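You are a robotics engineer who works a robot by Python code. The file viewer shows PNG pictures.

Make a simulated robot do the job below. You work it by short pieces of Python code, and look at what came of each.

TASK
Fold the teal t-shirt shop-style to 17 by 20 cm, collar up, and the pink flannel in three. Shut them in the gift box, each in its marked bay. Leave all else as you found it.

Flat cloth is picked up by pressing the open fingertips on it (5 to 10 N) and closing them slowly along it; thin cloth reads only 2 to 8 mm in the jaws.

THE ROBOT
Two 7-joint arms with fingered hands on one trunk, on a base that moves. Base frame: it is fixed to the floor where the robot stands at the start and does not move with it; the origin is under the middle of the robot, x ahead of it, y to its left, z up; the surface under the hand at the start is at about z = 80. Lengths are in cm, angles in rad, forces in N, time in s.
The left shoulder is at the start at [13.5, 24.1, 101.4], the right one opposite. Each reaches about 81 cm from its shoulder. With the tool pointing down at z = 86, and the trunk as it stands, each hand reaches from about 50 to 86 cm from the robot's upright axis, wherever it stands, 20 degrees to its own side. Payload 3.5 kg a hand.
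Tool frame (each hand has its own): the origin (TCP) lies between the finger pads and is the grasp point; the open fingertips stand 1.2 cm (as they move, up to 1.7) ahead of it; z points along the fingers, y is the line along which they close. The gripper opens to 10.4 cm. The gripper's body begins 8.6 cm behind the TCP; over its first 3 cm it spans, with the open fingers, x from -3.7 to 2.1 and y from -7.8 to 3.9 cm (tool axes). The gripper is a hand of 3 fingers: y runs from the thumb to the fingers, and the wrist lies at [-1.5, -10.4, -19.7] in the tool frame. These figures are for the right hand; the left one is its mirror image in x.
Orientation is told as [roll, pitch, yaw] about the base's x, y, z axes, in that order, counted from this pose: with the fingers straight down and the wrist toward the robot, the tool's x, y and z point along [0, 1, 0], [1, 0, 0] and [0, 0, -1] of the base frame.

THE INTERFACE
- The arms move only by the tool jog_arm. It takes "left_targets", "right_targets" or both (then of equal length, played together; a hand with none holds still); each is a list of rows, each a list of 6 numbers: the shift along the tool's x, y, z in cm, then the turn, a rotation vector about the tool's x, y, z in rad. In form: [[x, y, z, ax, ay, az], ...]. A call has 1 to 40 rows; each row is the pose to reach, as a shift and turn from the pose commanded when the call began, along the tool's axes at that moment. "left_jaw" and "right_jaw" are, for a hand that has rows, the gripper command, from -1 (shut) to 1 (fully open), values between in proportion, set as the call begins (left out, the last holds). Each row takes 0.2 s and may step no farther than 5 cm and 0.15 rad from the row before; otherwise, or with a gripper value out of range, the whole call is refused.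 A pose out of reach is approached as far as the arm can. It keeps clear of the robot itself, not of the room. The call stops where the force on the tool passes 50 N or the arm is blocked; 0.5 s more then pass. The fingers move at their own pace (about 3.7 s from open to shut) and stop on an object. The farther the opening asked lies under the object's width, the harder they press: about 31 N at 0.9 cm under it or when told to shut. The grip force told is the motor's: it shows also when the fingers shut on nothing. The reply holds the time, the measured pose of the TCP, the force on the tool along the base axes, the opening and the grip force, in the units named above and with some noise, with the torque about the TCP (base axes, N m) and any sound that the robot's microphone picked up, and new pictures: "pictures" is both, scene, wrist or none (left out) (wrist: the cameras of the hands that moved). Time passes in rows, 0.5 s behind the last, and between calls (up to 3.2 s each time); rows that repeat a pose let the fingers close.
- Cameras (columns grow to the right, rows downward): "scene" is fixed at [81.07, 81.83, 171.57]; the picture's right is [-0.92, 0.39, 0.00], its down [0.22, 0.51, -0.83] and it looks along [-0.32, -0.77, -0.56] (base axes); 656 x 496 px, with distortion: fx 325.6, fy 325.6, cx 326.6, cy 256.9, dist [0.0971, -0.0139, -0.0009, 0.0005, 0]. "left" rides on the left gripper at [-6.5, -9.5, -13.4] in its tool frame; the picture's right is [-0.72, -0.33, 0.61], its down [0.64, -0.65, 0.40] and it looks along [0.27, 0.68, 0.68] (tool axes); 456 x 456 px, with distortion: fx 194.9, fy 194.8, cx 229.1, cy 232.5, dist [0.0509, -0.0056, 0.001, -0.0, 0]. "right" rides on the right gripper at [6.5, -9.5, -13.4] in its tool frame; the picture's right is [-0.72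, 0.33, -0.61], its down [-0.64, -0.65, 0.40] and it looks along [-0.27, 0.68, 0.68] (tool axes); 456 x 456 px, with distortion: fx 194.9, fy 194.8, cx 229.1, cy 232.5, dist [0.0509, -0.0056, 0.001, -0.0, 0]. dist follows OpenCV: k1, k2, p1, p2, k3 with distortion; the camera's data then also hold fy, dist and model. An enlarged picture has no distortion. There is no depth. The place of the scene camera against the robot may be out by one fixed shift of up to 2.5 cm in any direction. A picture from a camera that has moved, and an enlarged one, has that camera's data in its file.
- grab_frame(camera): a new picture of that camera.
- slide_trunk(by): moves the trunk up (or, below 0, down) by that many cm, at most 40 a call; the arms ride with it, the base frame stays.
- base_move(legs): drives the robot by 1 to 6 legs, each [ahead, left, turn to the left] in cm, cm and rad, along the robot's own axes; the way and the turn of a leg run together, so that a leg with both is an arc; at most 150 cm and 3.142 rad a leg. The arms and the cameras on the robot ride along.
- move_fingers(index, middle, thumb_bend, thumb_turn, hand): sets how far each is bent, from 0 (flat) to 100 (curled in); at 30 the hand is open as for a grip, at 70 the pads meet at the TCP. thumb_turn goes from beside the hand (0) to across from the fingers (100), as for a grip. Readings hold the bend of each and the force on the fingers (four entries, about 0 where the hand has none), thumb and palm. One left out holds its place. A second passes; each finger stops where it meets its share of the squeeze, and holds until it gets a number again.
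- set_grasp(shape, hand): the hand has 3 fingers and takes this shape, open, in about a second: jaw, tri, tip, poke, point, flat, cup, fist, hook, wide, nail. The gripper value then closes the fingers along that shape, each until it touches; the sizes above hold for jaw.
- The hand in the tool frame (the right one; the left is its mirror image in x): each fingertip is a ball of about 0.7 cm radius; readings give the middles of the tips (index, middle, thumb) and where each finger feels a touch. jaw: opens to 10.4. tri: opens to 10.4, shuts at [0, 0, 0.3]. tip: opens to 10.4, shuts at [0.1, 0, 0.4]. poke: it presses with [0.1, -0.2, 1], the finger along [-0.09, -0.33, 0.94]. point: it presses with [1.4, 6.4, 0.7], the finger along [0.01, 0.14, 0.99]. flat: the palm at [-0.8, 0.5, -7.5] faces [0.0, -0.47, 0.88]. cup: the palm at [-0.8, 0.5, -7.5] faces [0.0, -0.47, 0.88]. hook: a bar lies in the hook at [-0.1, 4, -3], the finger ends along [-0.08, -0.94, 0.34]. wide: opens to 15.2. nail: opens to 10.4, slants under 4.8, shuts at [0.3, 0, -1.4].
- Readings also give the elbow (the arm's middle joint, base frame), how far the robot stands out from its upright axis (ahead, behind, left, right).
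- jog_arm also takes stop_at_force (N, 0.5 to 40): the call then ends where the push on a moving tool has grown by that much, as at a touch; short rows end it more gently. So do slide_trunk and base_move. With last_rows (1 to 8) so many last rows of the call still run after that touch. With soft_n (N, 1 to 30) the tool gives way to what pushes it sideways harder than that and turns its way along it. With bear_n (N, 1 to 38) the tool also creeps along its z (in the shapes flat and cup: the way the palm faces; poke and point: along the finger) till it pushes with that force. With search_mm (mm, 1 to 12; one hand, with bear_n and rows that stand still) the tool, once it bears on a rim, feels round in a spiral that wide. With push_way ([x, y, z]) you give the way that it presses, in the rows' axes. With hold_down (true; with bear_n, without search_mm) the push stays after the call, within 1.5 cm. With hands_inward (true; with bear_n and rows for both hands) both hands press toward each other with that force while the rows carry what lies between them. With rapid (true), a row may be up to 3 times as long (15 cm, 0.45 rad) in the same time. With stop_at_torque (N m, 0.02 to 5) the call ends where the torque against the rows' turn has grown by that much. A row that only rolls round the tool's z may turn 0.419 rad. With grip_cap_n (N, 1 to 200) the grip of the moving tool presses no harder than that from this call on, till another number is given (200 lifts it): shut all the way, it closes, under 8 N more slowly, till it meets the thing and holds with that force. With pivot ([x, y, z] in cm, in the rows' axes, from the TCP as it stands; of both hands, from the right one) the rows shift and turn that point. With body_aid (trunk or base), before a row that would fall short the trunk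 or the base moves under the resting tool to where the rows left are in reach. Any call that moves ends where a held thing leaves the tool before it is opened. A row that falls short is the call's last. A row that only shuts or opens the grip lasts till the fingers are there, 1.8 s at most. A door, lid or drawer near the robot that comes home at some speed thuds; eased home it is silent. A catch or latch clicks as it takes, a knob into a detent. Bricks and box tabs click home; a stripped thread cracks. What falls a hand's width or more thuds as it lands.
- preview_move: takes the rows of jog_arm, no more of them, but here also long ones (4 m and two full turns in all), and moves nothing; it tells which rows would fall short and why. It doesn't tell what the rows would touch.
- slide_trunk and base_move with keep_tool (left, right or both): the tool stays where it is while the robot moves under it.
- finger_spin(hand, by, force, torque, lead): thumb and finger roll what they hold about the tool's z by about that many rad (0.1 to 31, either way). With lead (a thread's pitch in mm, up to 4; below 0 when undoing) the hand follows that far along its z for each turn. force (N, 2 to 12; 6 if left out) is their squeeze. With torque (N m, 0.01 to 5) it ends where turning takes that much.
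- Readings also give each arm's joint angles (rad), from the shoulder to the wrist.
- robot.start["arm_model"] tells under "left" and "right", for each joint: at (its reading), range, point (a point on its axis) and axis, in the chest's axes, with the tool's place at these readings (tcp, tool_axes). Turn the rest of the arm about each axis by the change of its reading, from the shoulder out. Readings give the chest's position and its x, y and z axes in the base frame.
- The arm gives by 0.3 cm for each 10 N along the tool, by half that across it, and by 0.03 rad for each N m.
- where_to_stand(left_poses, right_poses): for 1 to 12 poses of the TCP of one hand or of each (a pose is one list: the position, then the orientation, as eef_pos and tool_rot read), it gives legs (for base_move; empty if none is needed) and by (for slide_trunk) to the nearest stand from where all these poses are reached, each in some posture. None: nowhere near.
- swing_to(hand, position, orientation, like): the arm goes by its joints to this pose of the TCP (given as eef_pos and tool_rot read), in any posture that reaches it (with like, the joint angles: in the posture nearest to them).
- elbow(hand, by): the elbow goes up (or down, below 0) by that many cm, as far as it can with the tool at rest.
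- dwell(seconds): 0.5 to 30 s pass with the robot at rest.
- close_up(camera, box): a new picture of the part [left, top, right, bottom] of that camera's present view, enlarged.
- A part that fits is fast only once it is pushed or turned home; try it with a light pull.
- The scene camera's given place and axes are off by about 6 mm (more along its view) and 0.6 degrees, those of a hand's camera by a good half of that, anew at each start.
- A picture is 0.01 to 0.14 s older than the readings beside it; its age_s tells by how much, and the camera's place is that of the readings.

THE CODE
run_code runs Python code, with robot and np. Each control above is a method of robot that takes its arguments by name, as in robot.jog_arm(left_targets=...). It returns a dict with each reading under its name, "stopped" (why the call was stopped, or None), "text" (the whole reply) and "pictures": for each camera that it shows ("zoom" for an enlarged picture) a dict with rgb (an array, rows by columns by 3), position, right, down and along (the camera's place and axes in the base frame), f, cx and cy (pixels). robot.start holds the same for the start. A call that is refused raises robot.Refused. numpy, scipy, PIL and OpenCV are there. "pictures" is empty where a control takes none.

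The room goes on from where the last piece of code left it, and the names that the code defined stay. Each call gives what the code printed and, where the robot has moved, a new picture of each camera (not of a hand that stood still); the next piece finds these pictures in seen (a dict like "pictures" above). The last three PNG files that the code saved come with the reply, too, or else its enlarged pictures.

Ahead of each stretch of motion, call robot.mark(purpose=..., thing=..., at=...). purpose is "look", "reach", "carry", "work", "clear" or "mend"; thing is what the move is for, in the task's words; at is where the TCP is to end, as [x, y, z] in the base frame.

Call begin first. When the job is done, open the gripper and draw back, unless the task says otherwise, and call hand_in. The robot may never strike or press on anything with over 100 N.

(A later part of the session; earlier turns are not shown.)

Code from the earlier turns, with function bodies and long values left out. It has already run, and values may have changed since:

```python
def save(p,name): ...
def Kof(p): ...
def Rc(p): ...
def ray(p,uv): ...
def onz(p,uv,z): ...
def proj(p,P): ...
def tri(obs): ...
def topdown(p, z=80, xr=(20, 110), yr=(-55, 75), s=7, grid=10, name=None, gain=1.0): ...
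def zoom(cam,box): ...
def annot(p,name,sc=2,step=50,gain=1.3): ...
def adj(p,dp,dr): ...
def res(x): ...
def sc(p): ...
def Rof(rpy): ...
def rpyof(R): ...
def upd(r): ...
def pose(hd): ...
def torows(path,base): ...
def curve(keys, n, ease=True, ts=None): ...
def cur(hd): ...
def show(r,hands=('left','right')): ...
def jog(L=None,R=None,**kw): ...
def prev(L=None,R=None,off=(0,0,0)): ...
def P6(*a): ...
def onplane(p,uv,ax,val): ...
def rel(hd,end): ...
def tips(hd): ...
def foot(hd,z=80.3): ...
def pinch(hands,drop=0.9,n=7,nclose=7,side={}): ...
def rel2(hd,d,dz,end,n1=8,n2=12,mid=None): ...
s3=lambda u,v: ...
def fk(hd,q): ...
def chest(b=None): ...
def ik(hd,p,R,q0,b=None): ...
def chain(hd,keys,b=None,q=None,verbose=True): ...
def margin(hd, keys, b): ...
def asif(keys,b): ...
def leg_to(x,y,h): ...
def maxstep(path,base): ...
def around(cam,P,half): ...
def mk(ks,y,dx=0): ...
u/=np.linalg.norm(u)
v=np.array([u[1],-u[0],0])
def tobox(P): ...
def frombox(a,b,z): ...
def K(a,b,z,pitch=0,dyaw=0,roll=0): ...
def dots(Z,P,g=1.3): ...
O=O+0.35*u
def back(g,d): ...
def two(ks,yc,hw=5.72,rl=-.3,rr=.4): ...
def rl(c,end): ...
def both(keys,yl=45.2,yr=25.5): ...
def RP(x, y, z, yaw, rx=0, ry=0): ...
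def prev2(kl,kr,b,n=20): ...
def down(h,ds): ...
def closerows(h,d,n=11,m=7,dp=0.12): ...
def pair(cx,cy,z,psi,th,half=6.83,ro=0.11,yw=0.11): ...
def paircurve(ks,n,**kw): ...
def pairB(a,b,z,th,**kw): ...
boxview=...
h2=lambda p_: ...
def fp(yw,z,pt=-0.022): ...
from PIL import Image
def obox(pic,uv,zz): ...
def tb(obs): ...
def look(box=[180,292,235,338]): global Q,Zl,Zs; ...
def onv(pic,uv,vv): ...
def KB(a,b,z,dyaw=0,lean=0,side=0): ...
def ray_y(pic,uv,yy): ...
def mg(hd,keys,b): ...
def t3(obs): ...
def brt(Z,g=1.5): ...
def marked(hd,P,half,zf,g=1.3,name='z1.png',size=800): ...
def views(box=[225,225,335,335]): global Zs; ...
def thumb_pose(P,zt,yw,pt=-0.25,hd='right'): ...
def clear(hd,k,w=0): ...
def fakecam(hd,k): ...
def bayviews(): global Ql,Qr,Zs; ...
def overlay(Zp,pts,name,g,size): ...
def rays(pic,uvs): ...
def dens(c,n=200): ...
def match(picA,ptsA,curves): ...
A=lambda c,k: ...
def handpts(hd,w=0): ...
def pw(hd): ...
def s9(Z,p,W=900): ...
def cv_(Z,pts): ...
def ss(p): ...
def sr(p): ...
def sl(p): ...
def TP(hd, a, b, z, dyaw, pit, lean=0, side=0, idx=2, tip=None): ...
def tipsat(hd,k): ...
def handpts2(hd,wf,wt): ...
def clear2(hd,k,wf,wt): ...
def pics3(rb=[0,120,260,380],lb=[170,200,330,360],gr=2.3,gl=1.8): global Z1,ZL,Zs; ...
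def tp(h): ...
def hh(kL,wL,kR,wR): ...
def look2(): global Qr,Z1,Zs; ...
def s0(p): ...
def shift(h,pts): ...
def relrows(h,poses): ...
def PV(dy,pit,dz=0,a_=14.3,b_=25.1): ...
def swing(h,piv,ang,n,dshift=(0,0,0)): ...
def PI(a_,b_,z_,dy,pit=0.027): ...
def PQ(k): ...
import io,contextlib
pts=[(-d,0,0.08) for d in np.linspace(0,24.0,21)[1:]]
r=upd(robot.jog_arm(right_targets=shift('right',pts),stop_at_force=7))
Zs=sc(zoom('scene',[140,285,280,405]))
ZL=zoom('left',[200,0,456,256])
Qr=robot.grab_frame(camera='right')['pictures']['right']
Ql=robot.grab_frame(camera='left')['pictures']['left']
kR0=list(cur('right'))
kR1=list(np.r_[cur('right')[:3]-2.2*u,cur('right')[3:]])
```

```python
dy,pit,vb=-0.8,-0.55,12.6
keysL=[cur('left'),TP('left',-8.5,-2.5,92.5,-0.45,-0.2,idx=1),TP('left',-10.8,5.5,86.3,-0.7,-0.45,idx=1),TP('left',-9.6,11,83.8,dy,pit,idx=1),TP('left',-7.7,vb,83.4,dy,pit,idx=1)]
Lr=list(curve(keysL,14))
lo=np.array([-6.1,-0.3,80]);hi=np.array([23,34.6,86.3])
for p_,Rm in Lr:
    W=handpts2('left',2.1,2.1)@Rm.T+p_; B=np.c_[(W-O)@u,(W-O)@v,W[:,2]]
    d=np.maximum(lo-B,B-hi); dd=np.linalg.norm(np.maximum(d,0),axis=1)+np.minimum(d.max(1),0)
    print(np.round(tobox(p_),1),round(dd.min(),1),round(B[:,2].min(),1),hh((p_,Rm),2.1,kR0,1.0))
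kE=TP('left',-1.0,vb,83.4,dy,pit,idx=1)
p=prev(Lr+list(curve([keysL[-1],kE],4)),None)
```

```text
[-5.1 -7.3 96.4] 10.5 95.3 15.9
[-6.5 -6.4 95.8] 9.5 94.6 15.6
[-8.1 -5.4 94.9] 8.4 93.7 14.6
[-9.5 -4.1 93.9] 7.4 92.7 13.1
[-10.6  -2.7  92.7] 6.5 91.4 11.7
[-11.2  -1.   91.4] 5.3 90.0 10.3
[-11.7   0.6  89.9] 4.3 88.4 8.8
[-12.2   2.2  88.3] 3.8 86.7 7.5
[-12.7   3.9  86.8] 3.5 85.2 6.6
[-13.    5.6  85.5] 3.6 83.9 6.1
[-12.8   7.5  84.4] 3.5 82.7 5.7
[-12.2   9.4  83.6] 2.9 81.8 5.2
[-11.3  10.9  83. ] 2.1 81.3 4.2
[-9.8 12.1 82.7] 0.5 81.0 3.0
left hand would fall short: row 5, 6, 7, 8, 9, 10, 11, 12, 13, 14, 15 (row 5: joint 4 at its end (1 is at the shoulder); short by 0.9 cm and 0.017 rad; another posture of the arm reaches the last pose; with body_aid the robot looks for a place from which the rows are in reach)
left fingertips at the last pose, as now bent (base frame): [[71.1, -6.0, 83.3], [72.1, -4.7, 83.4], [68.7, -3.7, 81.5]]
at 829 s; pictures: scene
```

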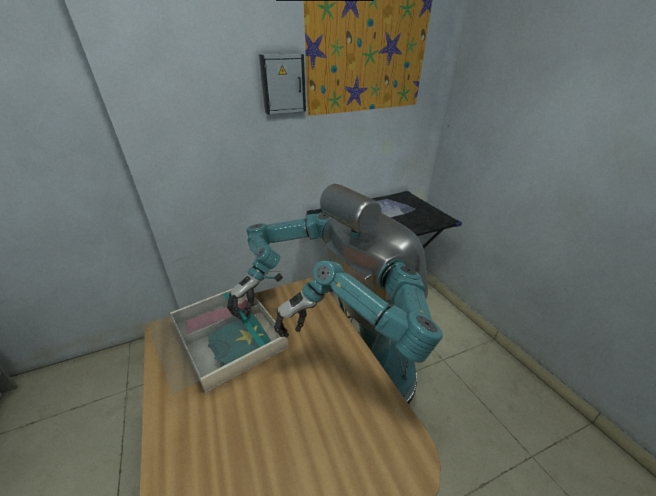

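```python
def planL(dy,pit,lean,vb,z=83.2):
    T=lambda a,b,zz,f: TP('left',a,b,zz,-0.25+(dy+0.25)*f,-0.04+(pit+0.04)*f,lean*f,idx=1)
    return [cur('left'),T(-6.0,-3.0,93,0.45),T(-8.9,3.5,87.5,0.85),T(-8.8,vb-2.2,z+0.5,1),T(-7.7,vb,z,1)],T(-1.0,vb,z,1)
for dy,pit,lean,vb in ((-1.2,-0.3,0.1,12),(-1.3,-0.45,0.1,12.5),(-1.45,-0.45,0.15,12.5),(-1.0,-0.3,0.05,11.5),(-1.3,-0.3,0.15,11.5),(-1.57,-0.45,0.2,12.5)):
    keysL,kE=planL(dy,pit,lean,vb); Lr=list(curve(keysL,16)); out=[]
    for p_,Rm in Lr:
        W=handpts2('left',2.1,2.1)@Rm.T+p_; B=np.c_[(W-O)@u,(W-O)@v,W[:,2]]
        d=np.maximum(lo-B,B-hi); dd=np.linalg.norm(np.maximum(d,0),axis=1)+np.minimum(d.max(1),0); out.append(round(dd.min(),1))
    with contextlib.redirect_stdout(io.StringIO()): p=prev(Lr+list(curve([keysL[-1],kE],4)),None)
    print(dy,pit,lean,vb,p['text'][:150].split('\n')[0]); print('   box',out[-9:],'minz',round(B[:,2].min(),1),'hh',hh(keysL[-1],2.1,kR0,1.0),hh(kE,2.1,kR1,1.0),tipsat('left',kE))
```

```text
-1.2 -0.3 0.1 12 every row is in reach
   box [np.float64(4.2), np.float64(3.0), np.float64(2.4), np.float64(2.2), np.float64(2.0), np.float64(2.0), np.float64(1.8), np.float64(1.5), np.float64(0.6)] minz 81.3 hh 2.5 2.5 [[-2.6, 12.6, 83.0], [-1.0, 12.0, 83.2], [-3.2, 9.0, 81.9]]
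-1.3 -0.45 0.1 12.5 every row is in reach
   box [np.float64(4.2), np.float64(2.9), np.float64(2.2), np.float64(2.1), np.float64(2.1), np.float64(2.1), np.float64(1.9), np.float64(1.5), np.float64(0.6)] minz 80.9 hh 3.4 2.7 [[-2.6, 12.9, 83.0], [-1.0, 12.5, 83.2], [-2.8, 9.5, 81.4]]
-1.45 -0.45 0.15 12.5 every row is in reach
   box [np.float64(4.2), np.float64(2.9), np.float64(2.2), np.float64(2.0), np.float64(2.1), np.float64(2.1), np.float64(1.9), np.float64(1.6), np.float64(0.6)] minz 80.8 hh 3.9 2.7 [[-2.7, 12.7, 82.9], [-1.0, 12.5, 83.2], [-2.2, 9.2, 81.4]]
-1.0 -0.3 0.05 11.5 every row is in reach
   box [np.float64(4.1), np.float64(3.1), np.float64(2.5), np.float64(2.2), np.float64(1.9), np.float64(1.8), np.float64(1.7), np.float64(1.3), np.float64(0.5)] minz 81.4 hh 2.1 2.6 [[-2.5, 12.4, 83.1], [-1.0, 11.5, 83.2], [-3.8, 9.0, 82.0]]
-1.3 -0.3 0.15 11.5 every row is in reach
   box [np.float64(4.3), np.float64(3.1), np.float64(2.4), np.float64(2.1), np.float64(2.0), np.float64(2.0), np.float64(1.9), np.float64(1.5), np.float64(0.6)] minz 81.2 hh 3.1 3.1 [[-2.6, 11.9, 82.9], [-1.0, 11.5, 83.2], [-2.8, 8.3, 81.9]]
-1.57 -0.45 0.2 12.5 every row is in reach
   box [np.float64(4.3), np.float64(3.0), np.float64(2.2), np.float64(1.9), np.float64(2.1), np.float64(2.0), np.float64(1.8), np.float64(1.5), np.float64(0.5)] minz 80.8 hh 3.9 2.8 [[-2.7, 12.5, 82.8], [-1.0, 12.5, 83.2], [-1.7, 9.1, 81.5]]
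at 829 s; pictures: scene
```

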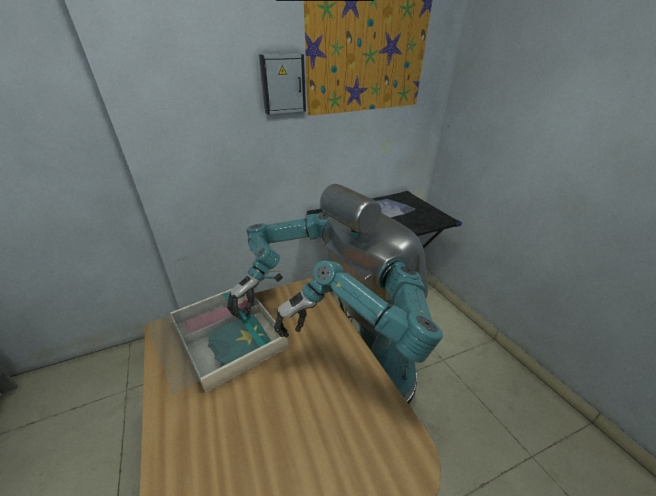

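```python
keysL,kE=planL(-1.3,-0.45,0.1,13.3,83.3); Lr=list(curve(keysL,16))
print(hh(keysL[-1],2.1,kR0,1.0),hh(kE,2.1,kR1,1.0))
robot.mark(purpose='mend',thing='gift box',at=list(keysL[-1][:3]))
r=jog(Lr,None); show(r,['right'])
print([np.round(tobox(x),1) for x in tips('left')])
Zs=sc(zoom('scene',[160,270,320,400])); Image.fromarray(brt(Zs,1.5)).resize((1120,910),Image.BICUBIC).save('z0.png')
ZL=zoom('left',[130,130,380,380]); Image.fromarray(brt(ZL,1.3)).resize((900,900),Image.BICUBIC).save('z4.png')
Qr=robot.grab_frame(camera='right')['pictures']['right']; Image.fromarray(brt(Qr,1.9)).resize((912,912),Image.BICUBIC).save('right.png')
```

```text
3.1 1.9
t 832.9 stopped None
  left [63.89 -5.61 82.69] [ 0.112 -0.471 -1.14 ] F [-0.6  0.7 -0.2] w 2.1 g 0.2 ff [0.0, 0.0, 0.1, 0.0, 0.0, 0.1]
t 832.9 stopped None
  right [76.73 -8.37 87.23] [ 0.22  -0.253  0.209] F [ 1.7 -1.5  2.6] w 1.01 g 12.3 ff [7.0, 4.2, 0.1, 0.1, 14.6, 0.1]
[array([-9.3, 13.8, 83.1]), array([-7.7, 13.3, 83.3]), array([-9.4, 10.3, 81.6])]
at 833 s; pictures: scene, left, z0.png, z4.png, right.png
```

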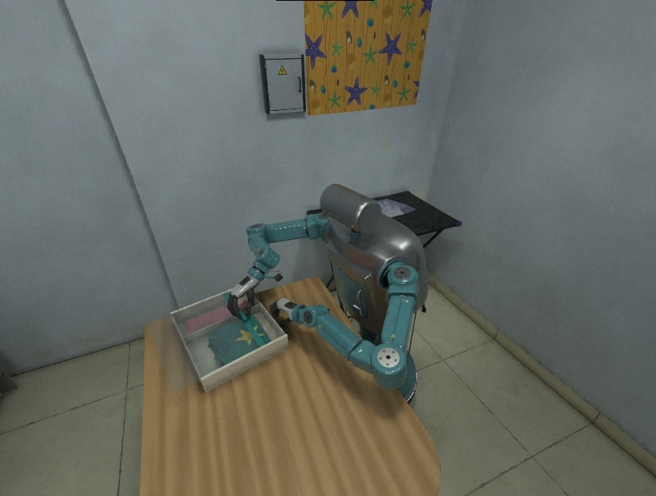

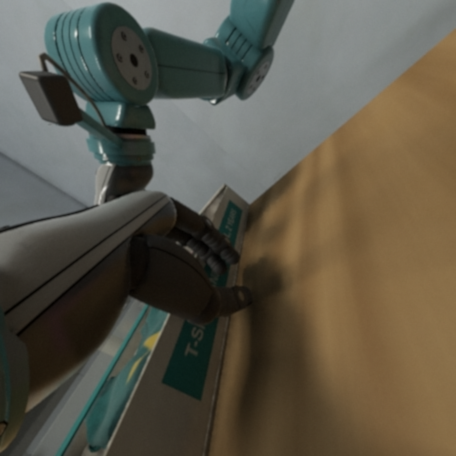

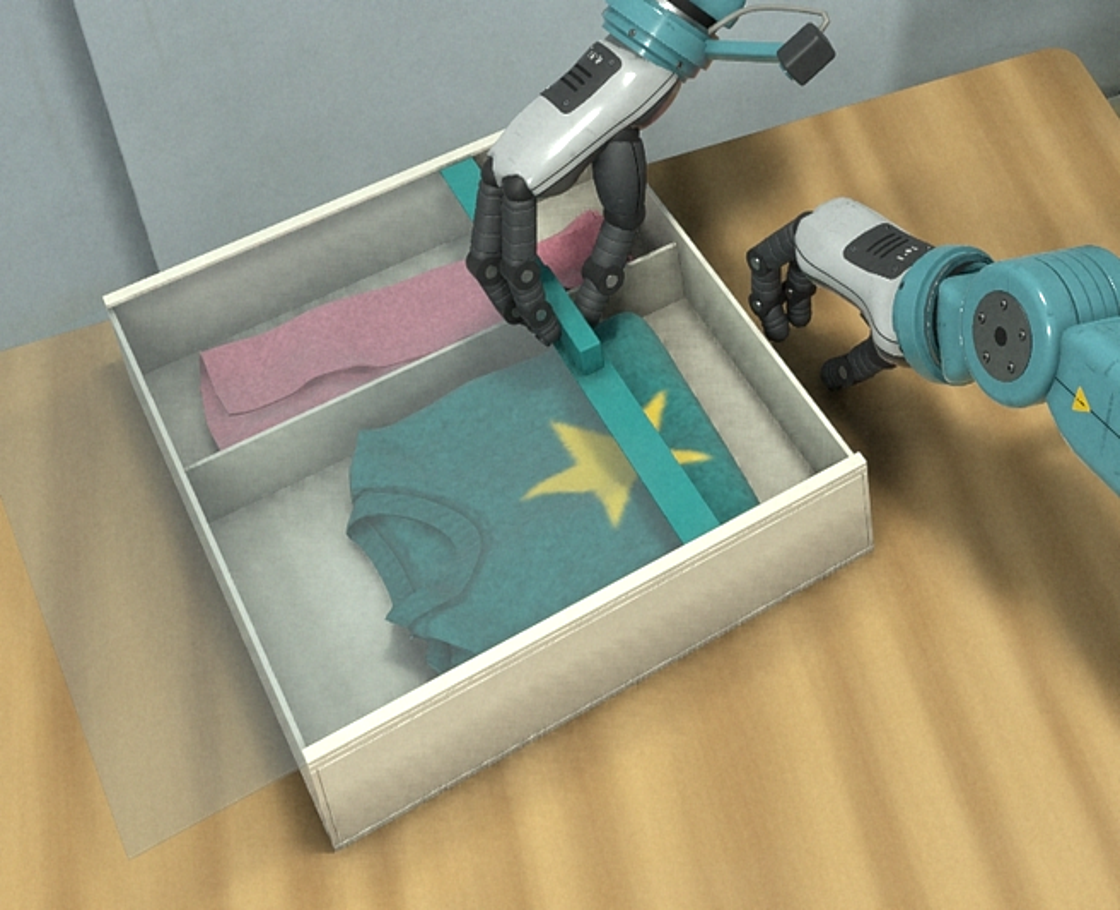

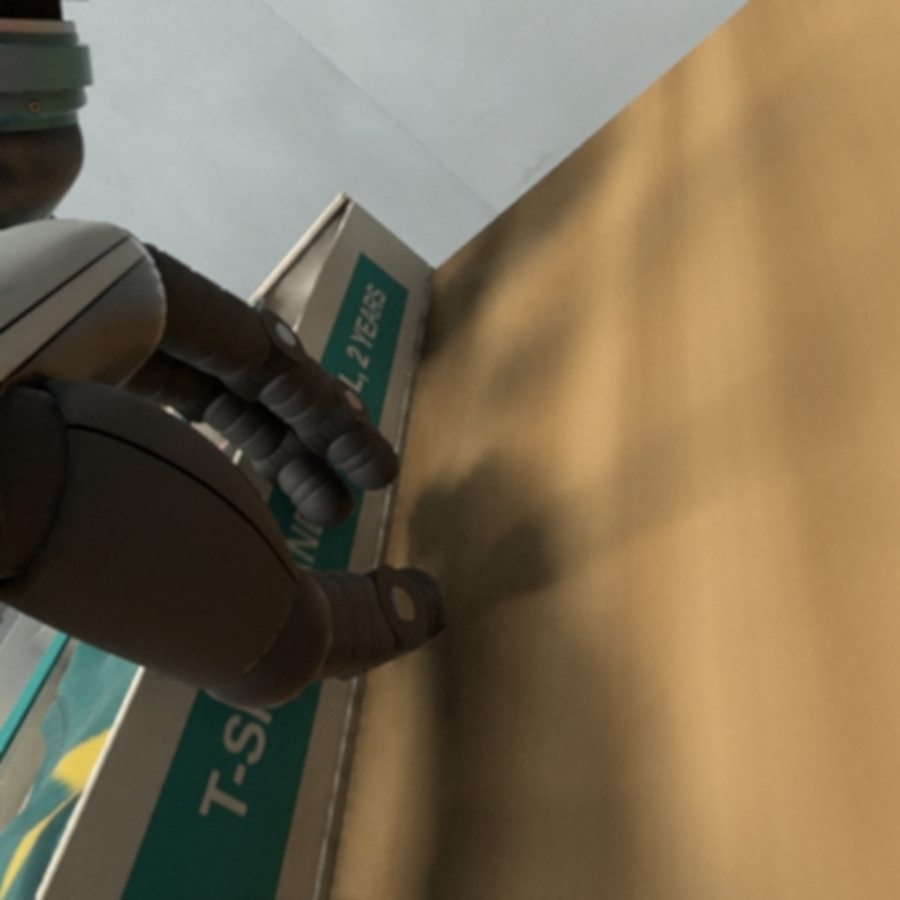

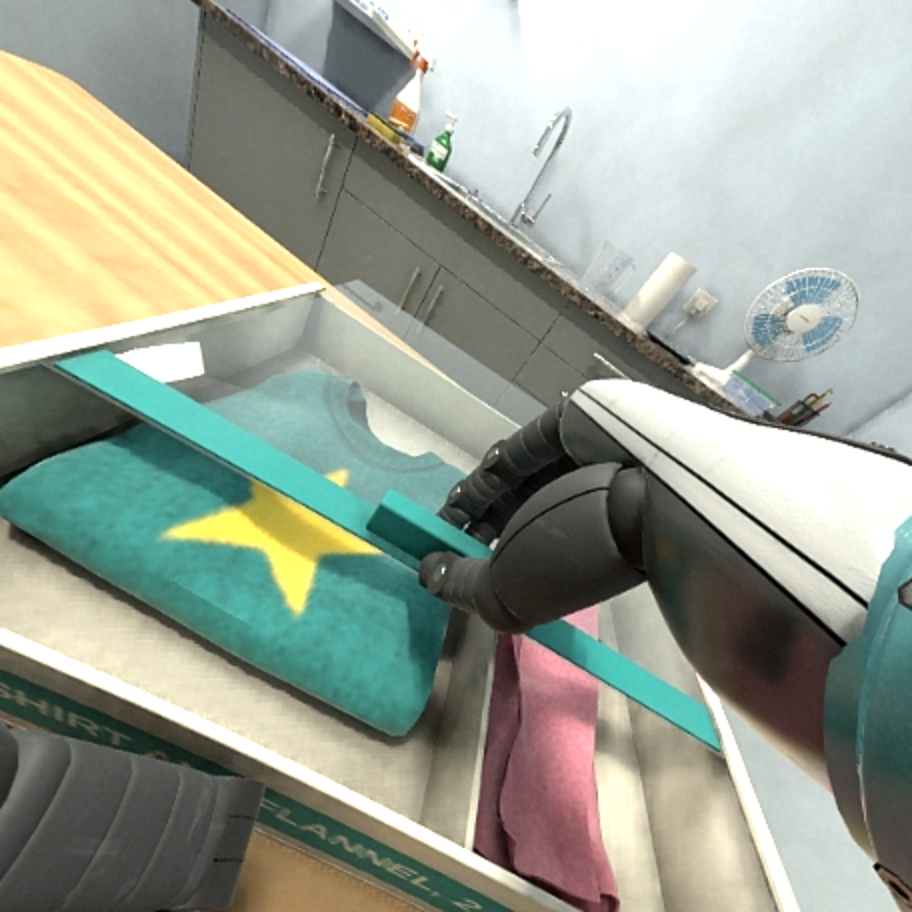

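```python
robot.mark(purpose='mend',thing='gift box',at=list(cur('left')[:3]+6.3*u))
f=np.linspace(0,1,15)[1:]
r=upd(robot.jog_arm(left_targets=shift('left',[(6.3*x,0,0) for x in f]),right_targets=shift('right',[(-1.1*x,0,0.05*x) for x in f]),stop_at_force=12)); show(r,['left','right'])
print([np.round(tobox(x),1) for x in tips('left')], np.round(tobox(cur('right')[:3]),2))
Zs=sc(zoom('scene',[140,285,280,405])); Image.fromarray(brt(Zs,1.5)).resize((1120,960),Image.BICUBIC).save('z0.png')
boxview(Zs,86.25,'z2.png',1.5,ar=(-12,34),br=(-4,38),s=22)
Qr=robot.grab_frame(camera='right')['pictures']['right']; Image.fromarray(brt(Qr,1.9)).resize((912,912),Image.BICUBIC).save('right.png')
```

```text
t 836.3 stopped None
  left [69.97 -4.22 82.62] [ 0.114 -0.475 -1.143] F [-3.5  1.3 -0.4] w 2.17 g 0.1 ff [0.0, 2.8, 0.0, 0.0, 0.1, 0.0]
  right [75.72 -8.65 87.25] [ 0.22  -0.253  0.208] F [ 2.  -0.9  3.4] w 1.08 g 12.0 ff [8.4, 4.8, 0.0, 0.0, 20.6, 0.0]
[array([-3.1, 13.7, 83.1]), array([-1.4, 13.4, 83.3]), array([-3.3, 10.2, 81.4])] [ 1.76 17.27 87.25]
at 836 s; pictures: scene, right, left, z0.png, z2.png, right.png
```

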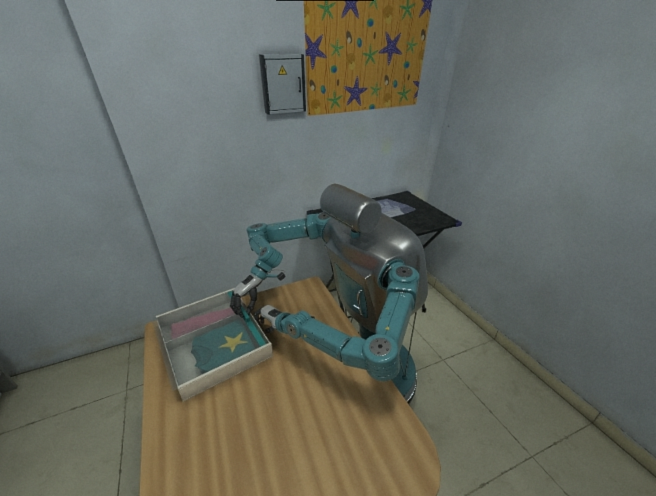

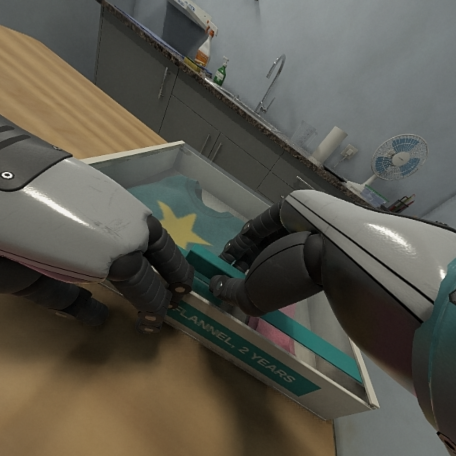

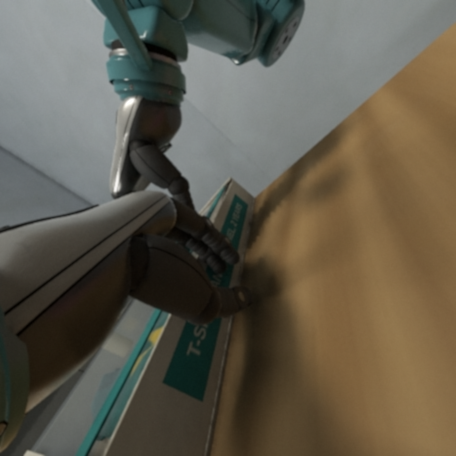

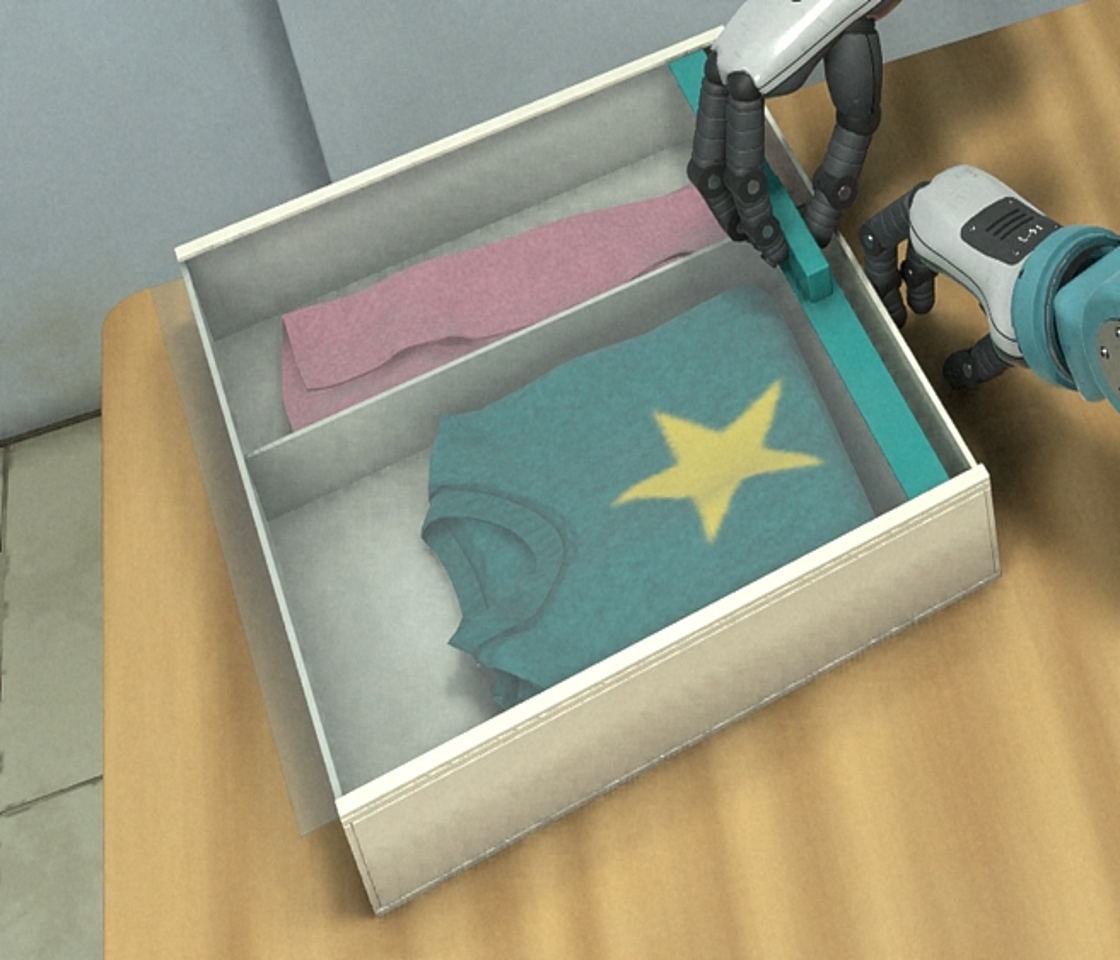

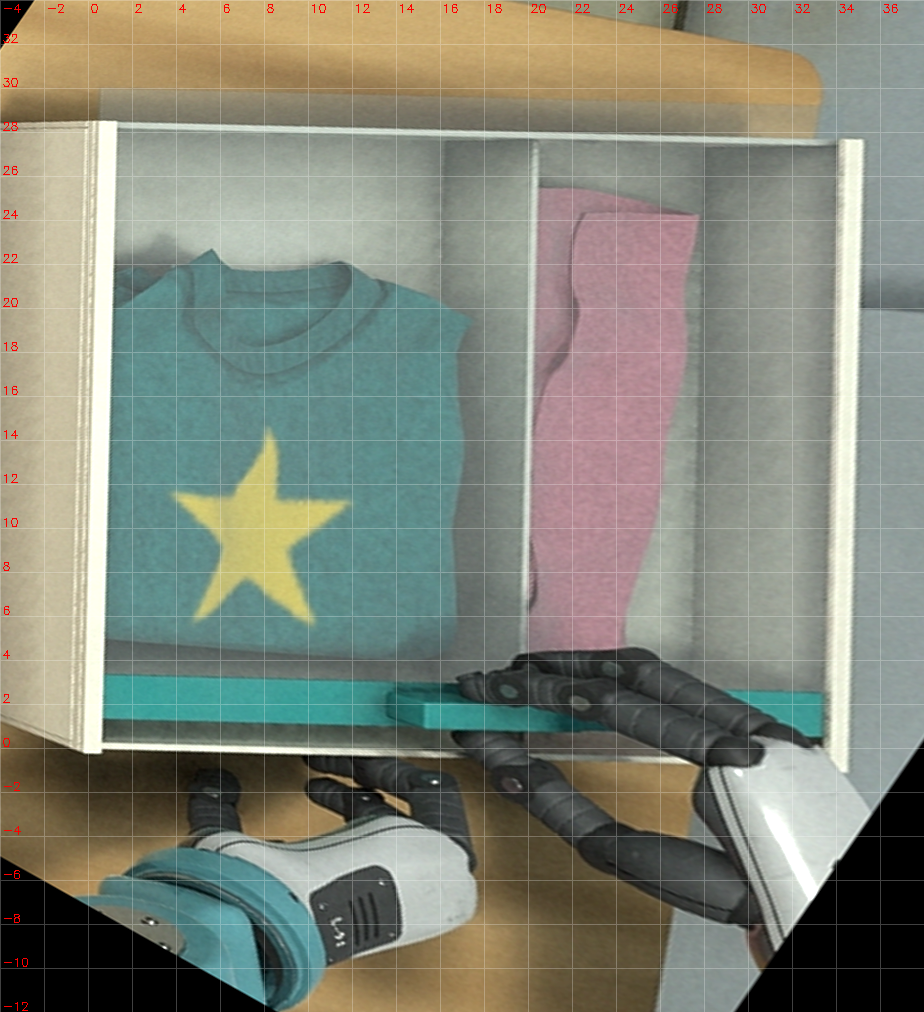

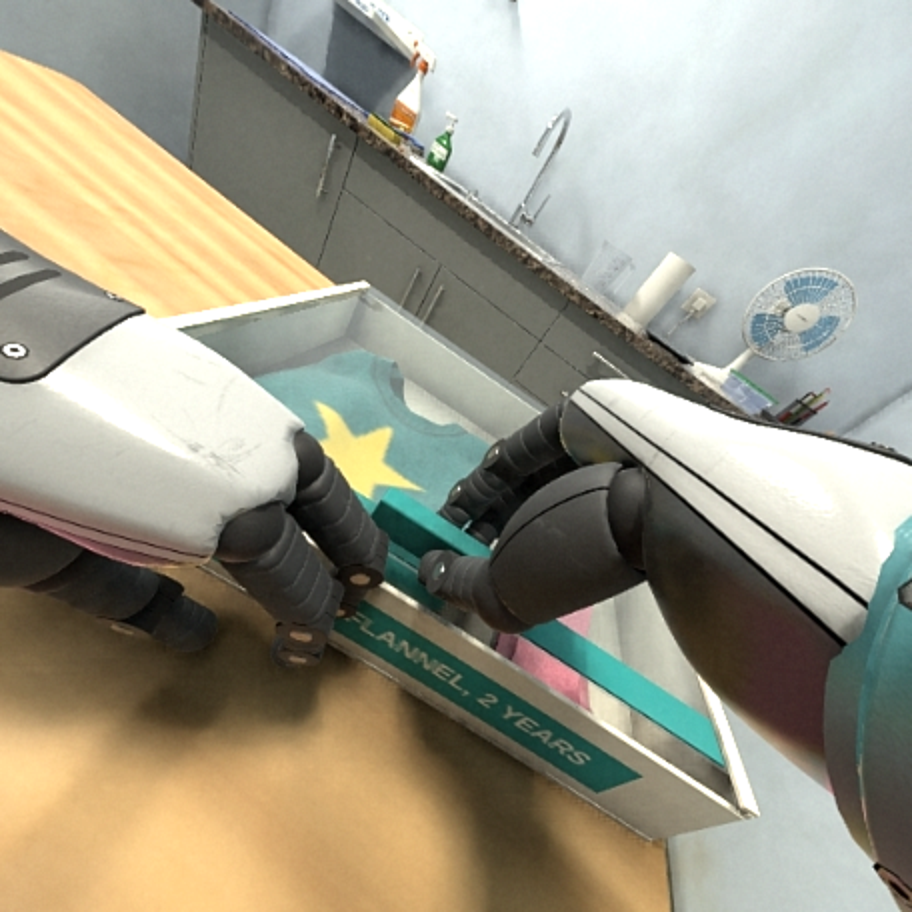

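```python
robot.mark(purpose='work',thing='gift box lid',at=list(cur('right')[:3]-1.6*u))
f=np.array([.15,.32,.5,.66,.8,.9,.96,1])
r=upd(robot.jog_arm(left_targets=shift('left',[(0.15*x,-0.5*x,0) for x in f]),right_targets=shift('right',[(-1.6*x,0,0) for x in f]),stop_at_force=6)); show(r,['left','right'])
print([l for l in r['text'].split('\n') if 'sound' in l.lower() or 'heard' in l.lower()])
print([np.round(tobox(x),1) for x in tips('left')], np.round(tobox(cur('right')[:3]),2))
Zs=sc(zoom('scene',[140,285,280,405])); Image.fromarray(brt(Zs,1.5)).resize((1120,960),Image.BICUBIC).save('z0.png')
boxview(Zs,86.25,'z2.png',1.5,ar=(-12,34),br=(-4,38),s=22)
Z1=zoom('right',[150,220,400,456]); Image.fromarray(brt(Z1,1.9)).resize((1000,944),Image.BICUBIC).save('z1.png')
```

```text
t 838.3 stopped None
  left [70.03 -3.78 82.72] [ 0.114 -0.473 -1.145] F [-3.  -1.2  0.1] w 2.24 g 0.1 ff [0.0, 2.6, 0.1, 0.0, 0.0, 0.0]
  right [74.15 -8.81 87.25] [ 0.223 -0.253  0.209] F [2.7 2.7 3.2] w 1.01 g 11.9 ff [9.2, 5.2, 0.0, 0.1, 21.1, 0.0]
[]
[array([-2.9, 13.3, 83.1]), array([-1.2, 12.8, 83.3]), array([-3.1,  9.8, 81.5])] [ 0.19 17.1  87.25]
at 838 s; pictures: scene, right, left, z0.png, z2.png, z1.png
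```

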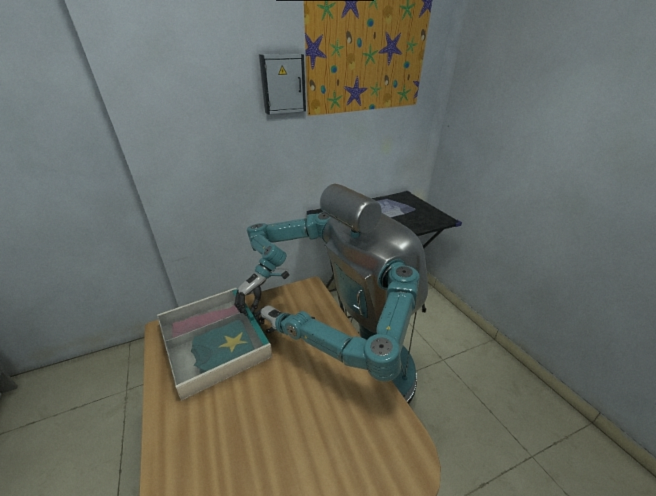

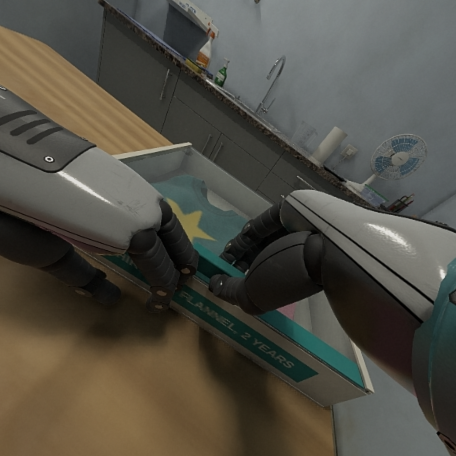

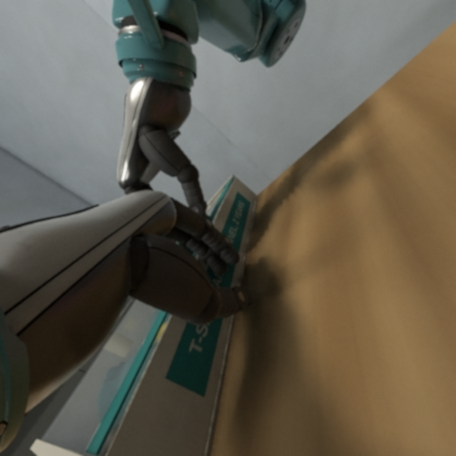

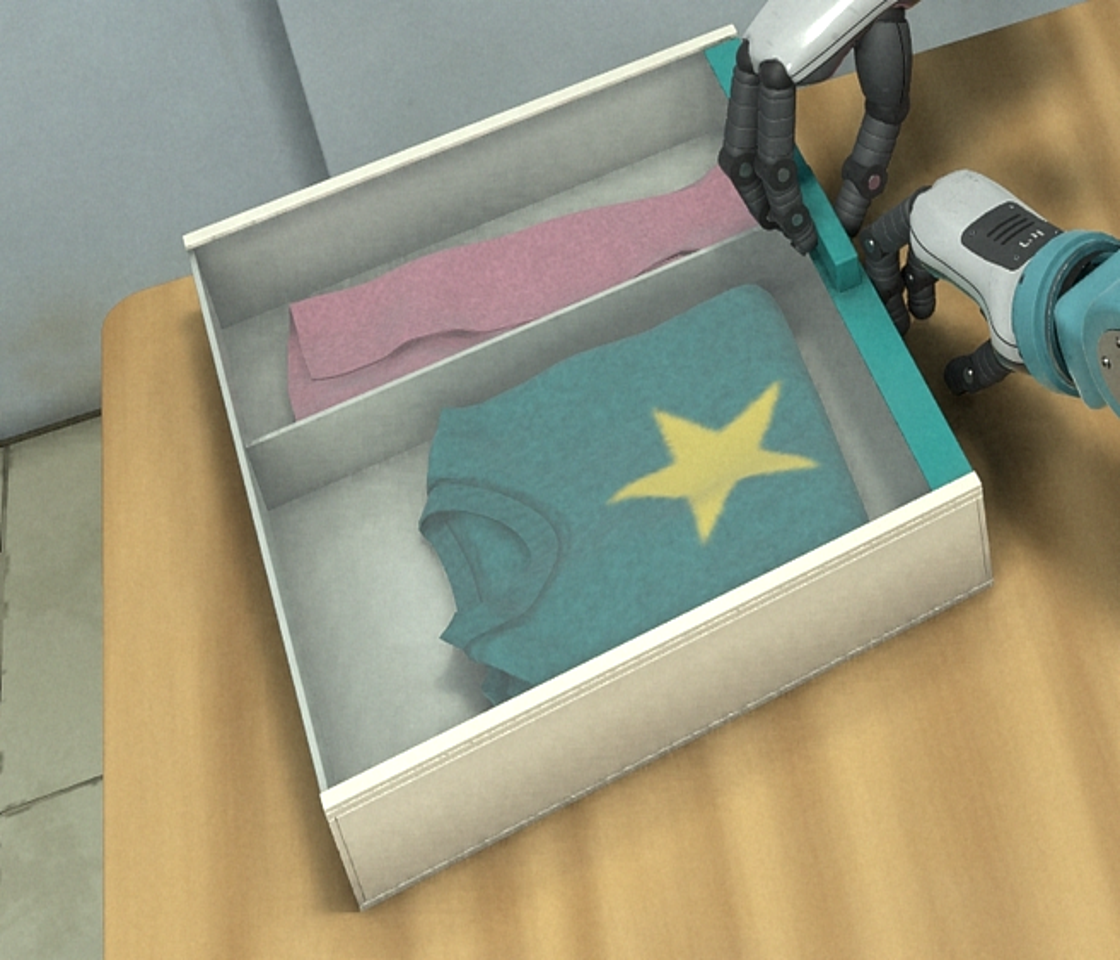

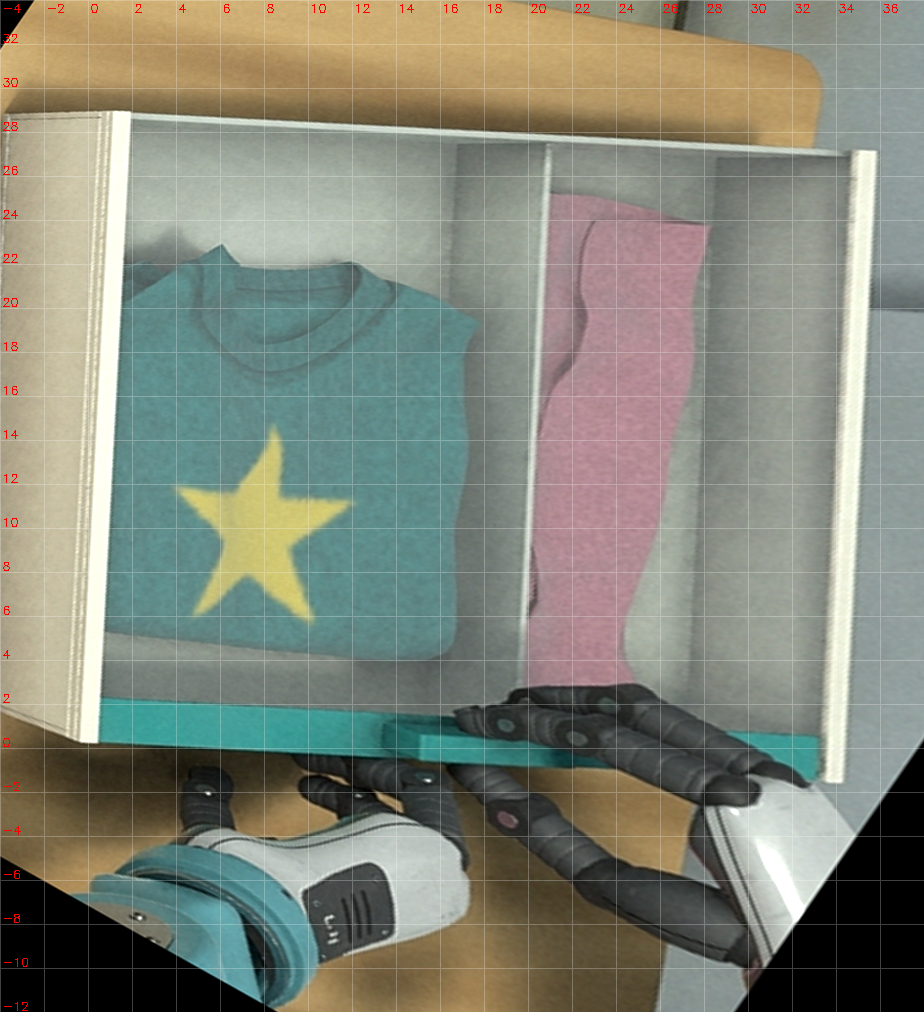

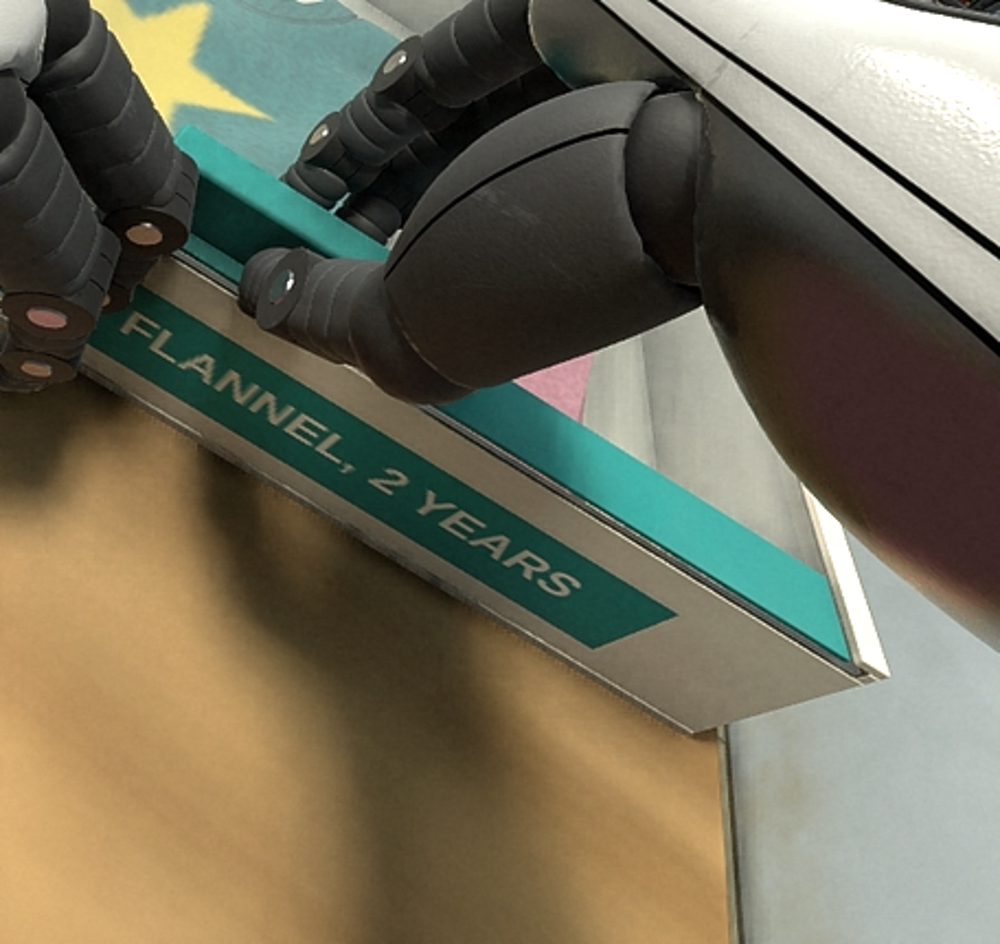

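```python
bR=tobox(cur('right')[:3])
T=lambda a,b,zz,f: TP('left',a,b,zz,-0.45+(-1.3+0.45)*f,-0.1+(-0.45+0.1)*f,0.1*f,idx=1)
keysL=[cur('left'),T(-3.4,11.6,83.8,1),T(-5,6,88,0.85),T(-4,-2,94,0.45),T(-2.5,-8,98,0)]
Lr=list(curve(keysL,16))
keysR=[cur('right'),KB(bR[0],bR[1],89.2,0,0.26,0.22),KB(bR[0]-1,bR[1]+2,93,0,0.22,0.18),KB(-3,25,99,0,0.08,0.05)]
Rr=[PQ(cur('right'))]*3+list(curve(keysR,13))
print([hh(a_,2.1,b_,3.0) for a_,b_ in zip(Lr,Rr)])
with contextlib.redirect_stdout(io.StringIO()): p=prev(Lr,Rr)
print(p['text'][:200])
if 'every row' in p['text']:
    robot.mark(purpose='clear',thing='gift box',at=list(keysR[-1][:3]))
    r=jog(Lr,Rr,right_jaw=-0.35)
    Zs=sc(zoom('scene',[140,285,280,405])); Image.fromarray(brt(Zs,1.5)).resize((1120,960),Image.BICUBIC).save('z0.png')
    Qr=robot.grab_frame(camera='right')['pictures']['right']; Image.fromarray(brt(Qr,1.9)).resize((912,912),Image.BICUBIC).save('right.png')
    Ql=robot.grab_frame(camera='left')['pictures']['left']; Image.fromarray(brt(Ql,1.3)).resize((912,912),Image.BICUBIC).save('left.png')
```

```text
[3.0, 4.1, 4.4, 5.5, 6.6, 7.8, 9.5, 11.3, 13.1, 14.9, 16.7, 18.3, 19.9, 21.0, 21.2, 21.4]
every row is in reach
left fingertips at the last pose, as now bent (base frame): [[65.8, 13.6, 97.9], [66.2, 15.2, 97.9], [62.3, 15.0, 97.6]]
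right fingertips at the last pose, as now bent (base fram
t 842.9 stopped None
  left [64.21 14.56 98.09] [-0.007 -0.099 -0.234] F [-0.5 -0.2 -0.6] w 2.13 g 0.1 ff [0.0, 0.0, 0.0, 0.1, 0.0, 0.1]
  right [ 72.53 -17.24  98.9 ] [ 0.049 -0.086  0.211] F [-0.4  0.4 -0.2] w 3.29 g 0.1 ff [0.1, 0.0, 0.1, 0.0, 0.1, 0.1]
at 843 s; pictures: scene, right, left, z0.png, right.png, left.png
```

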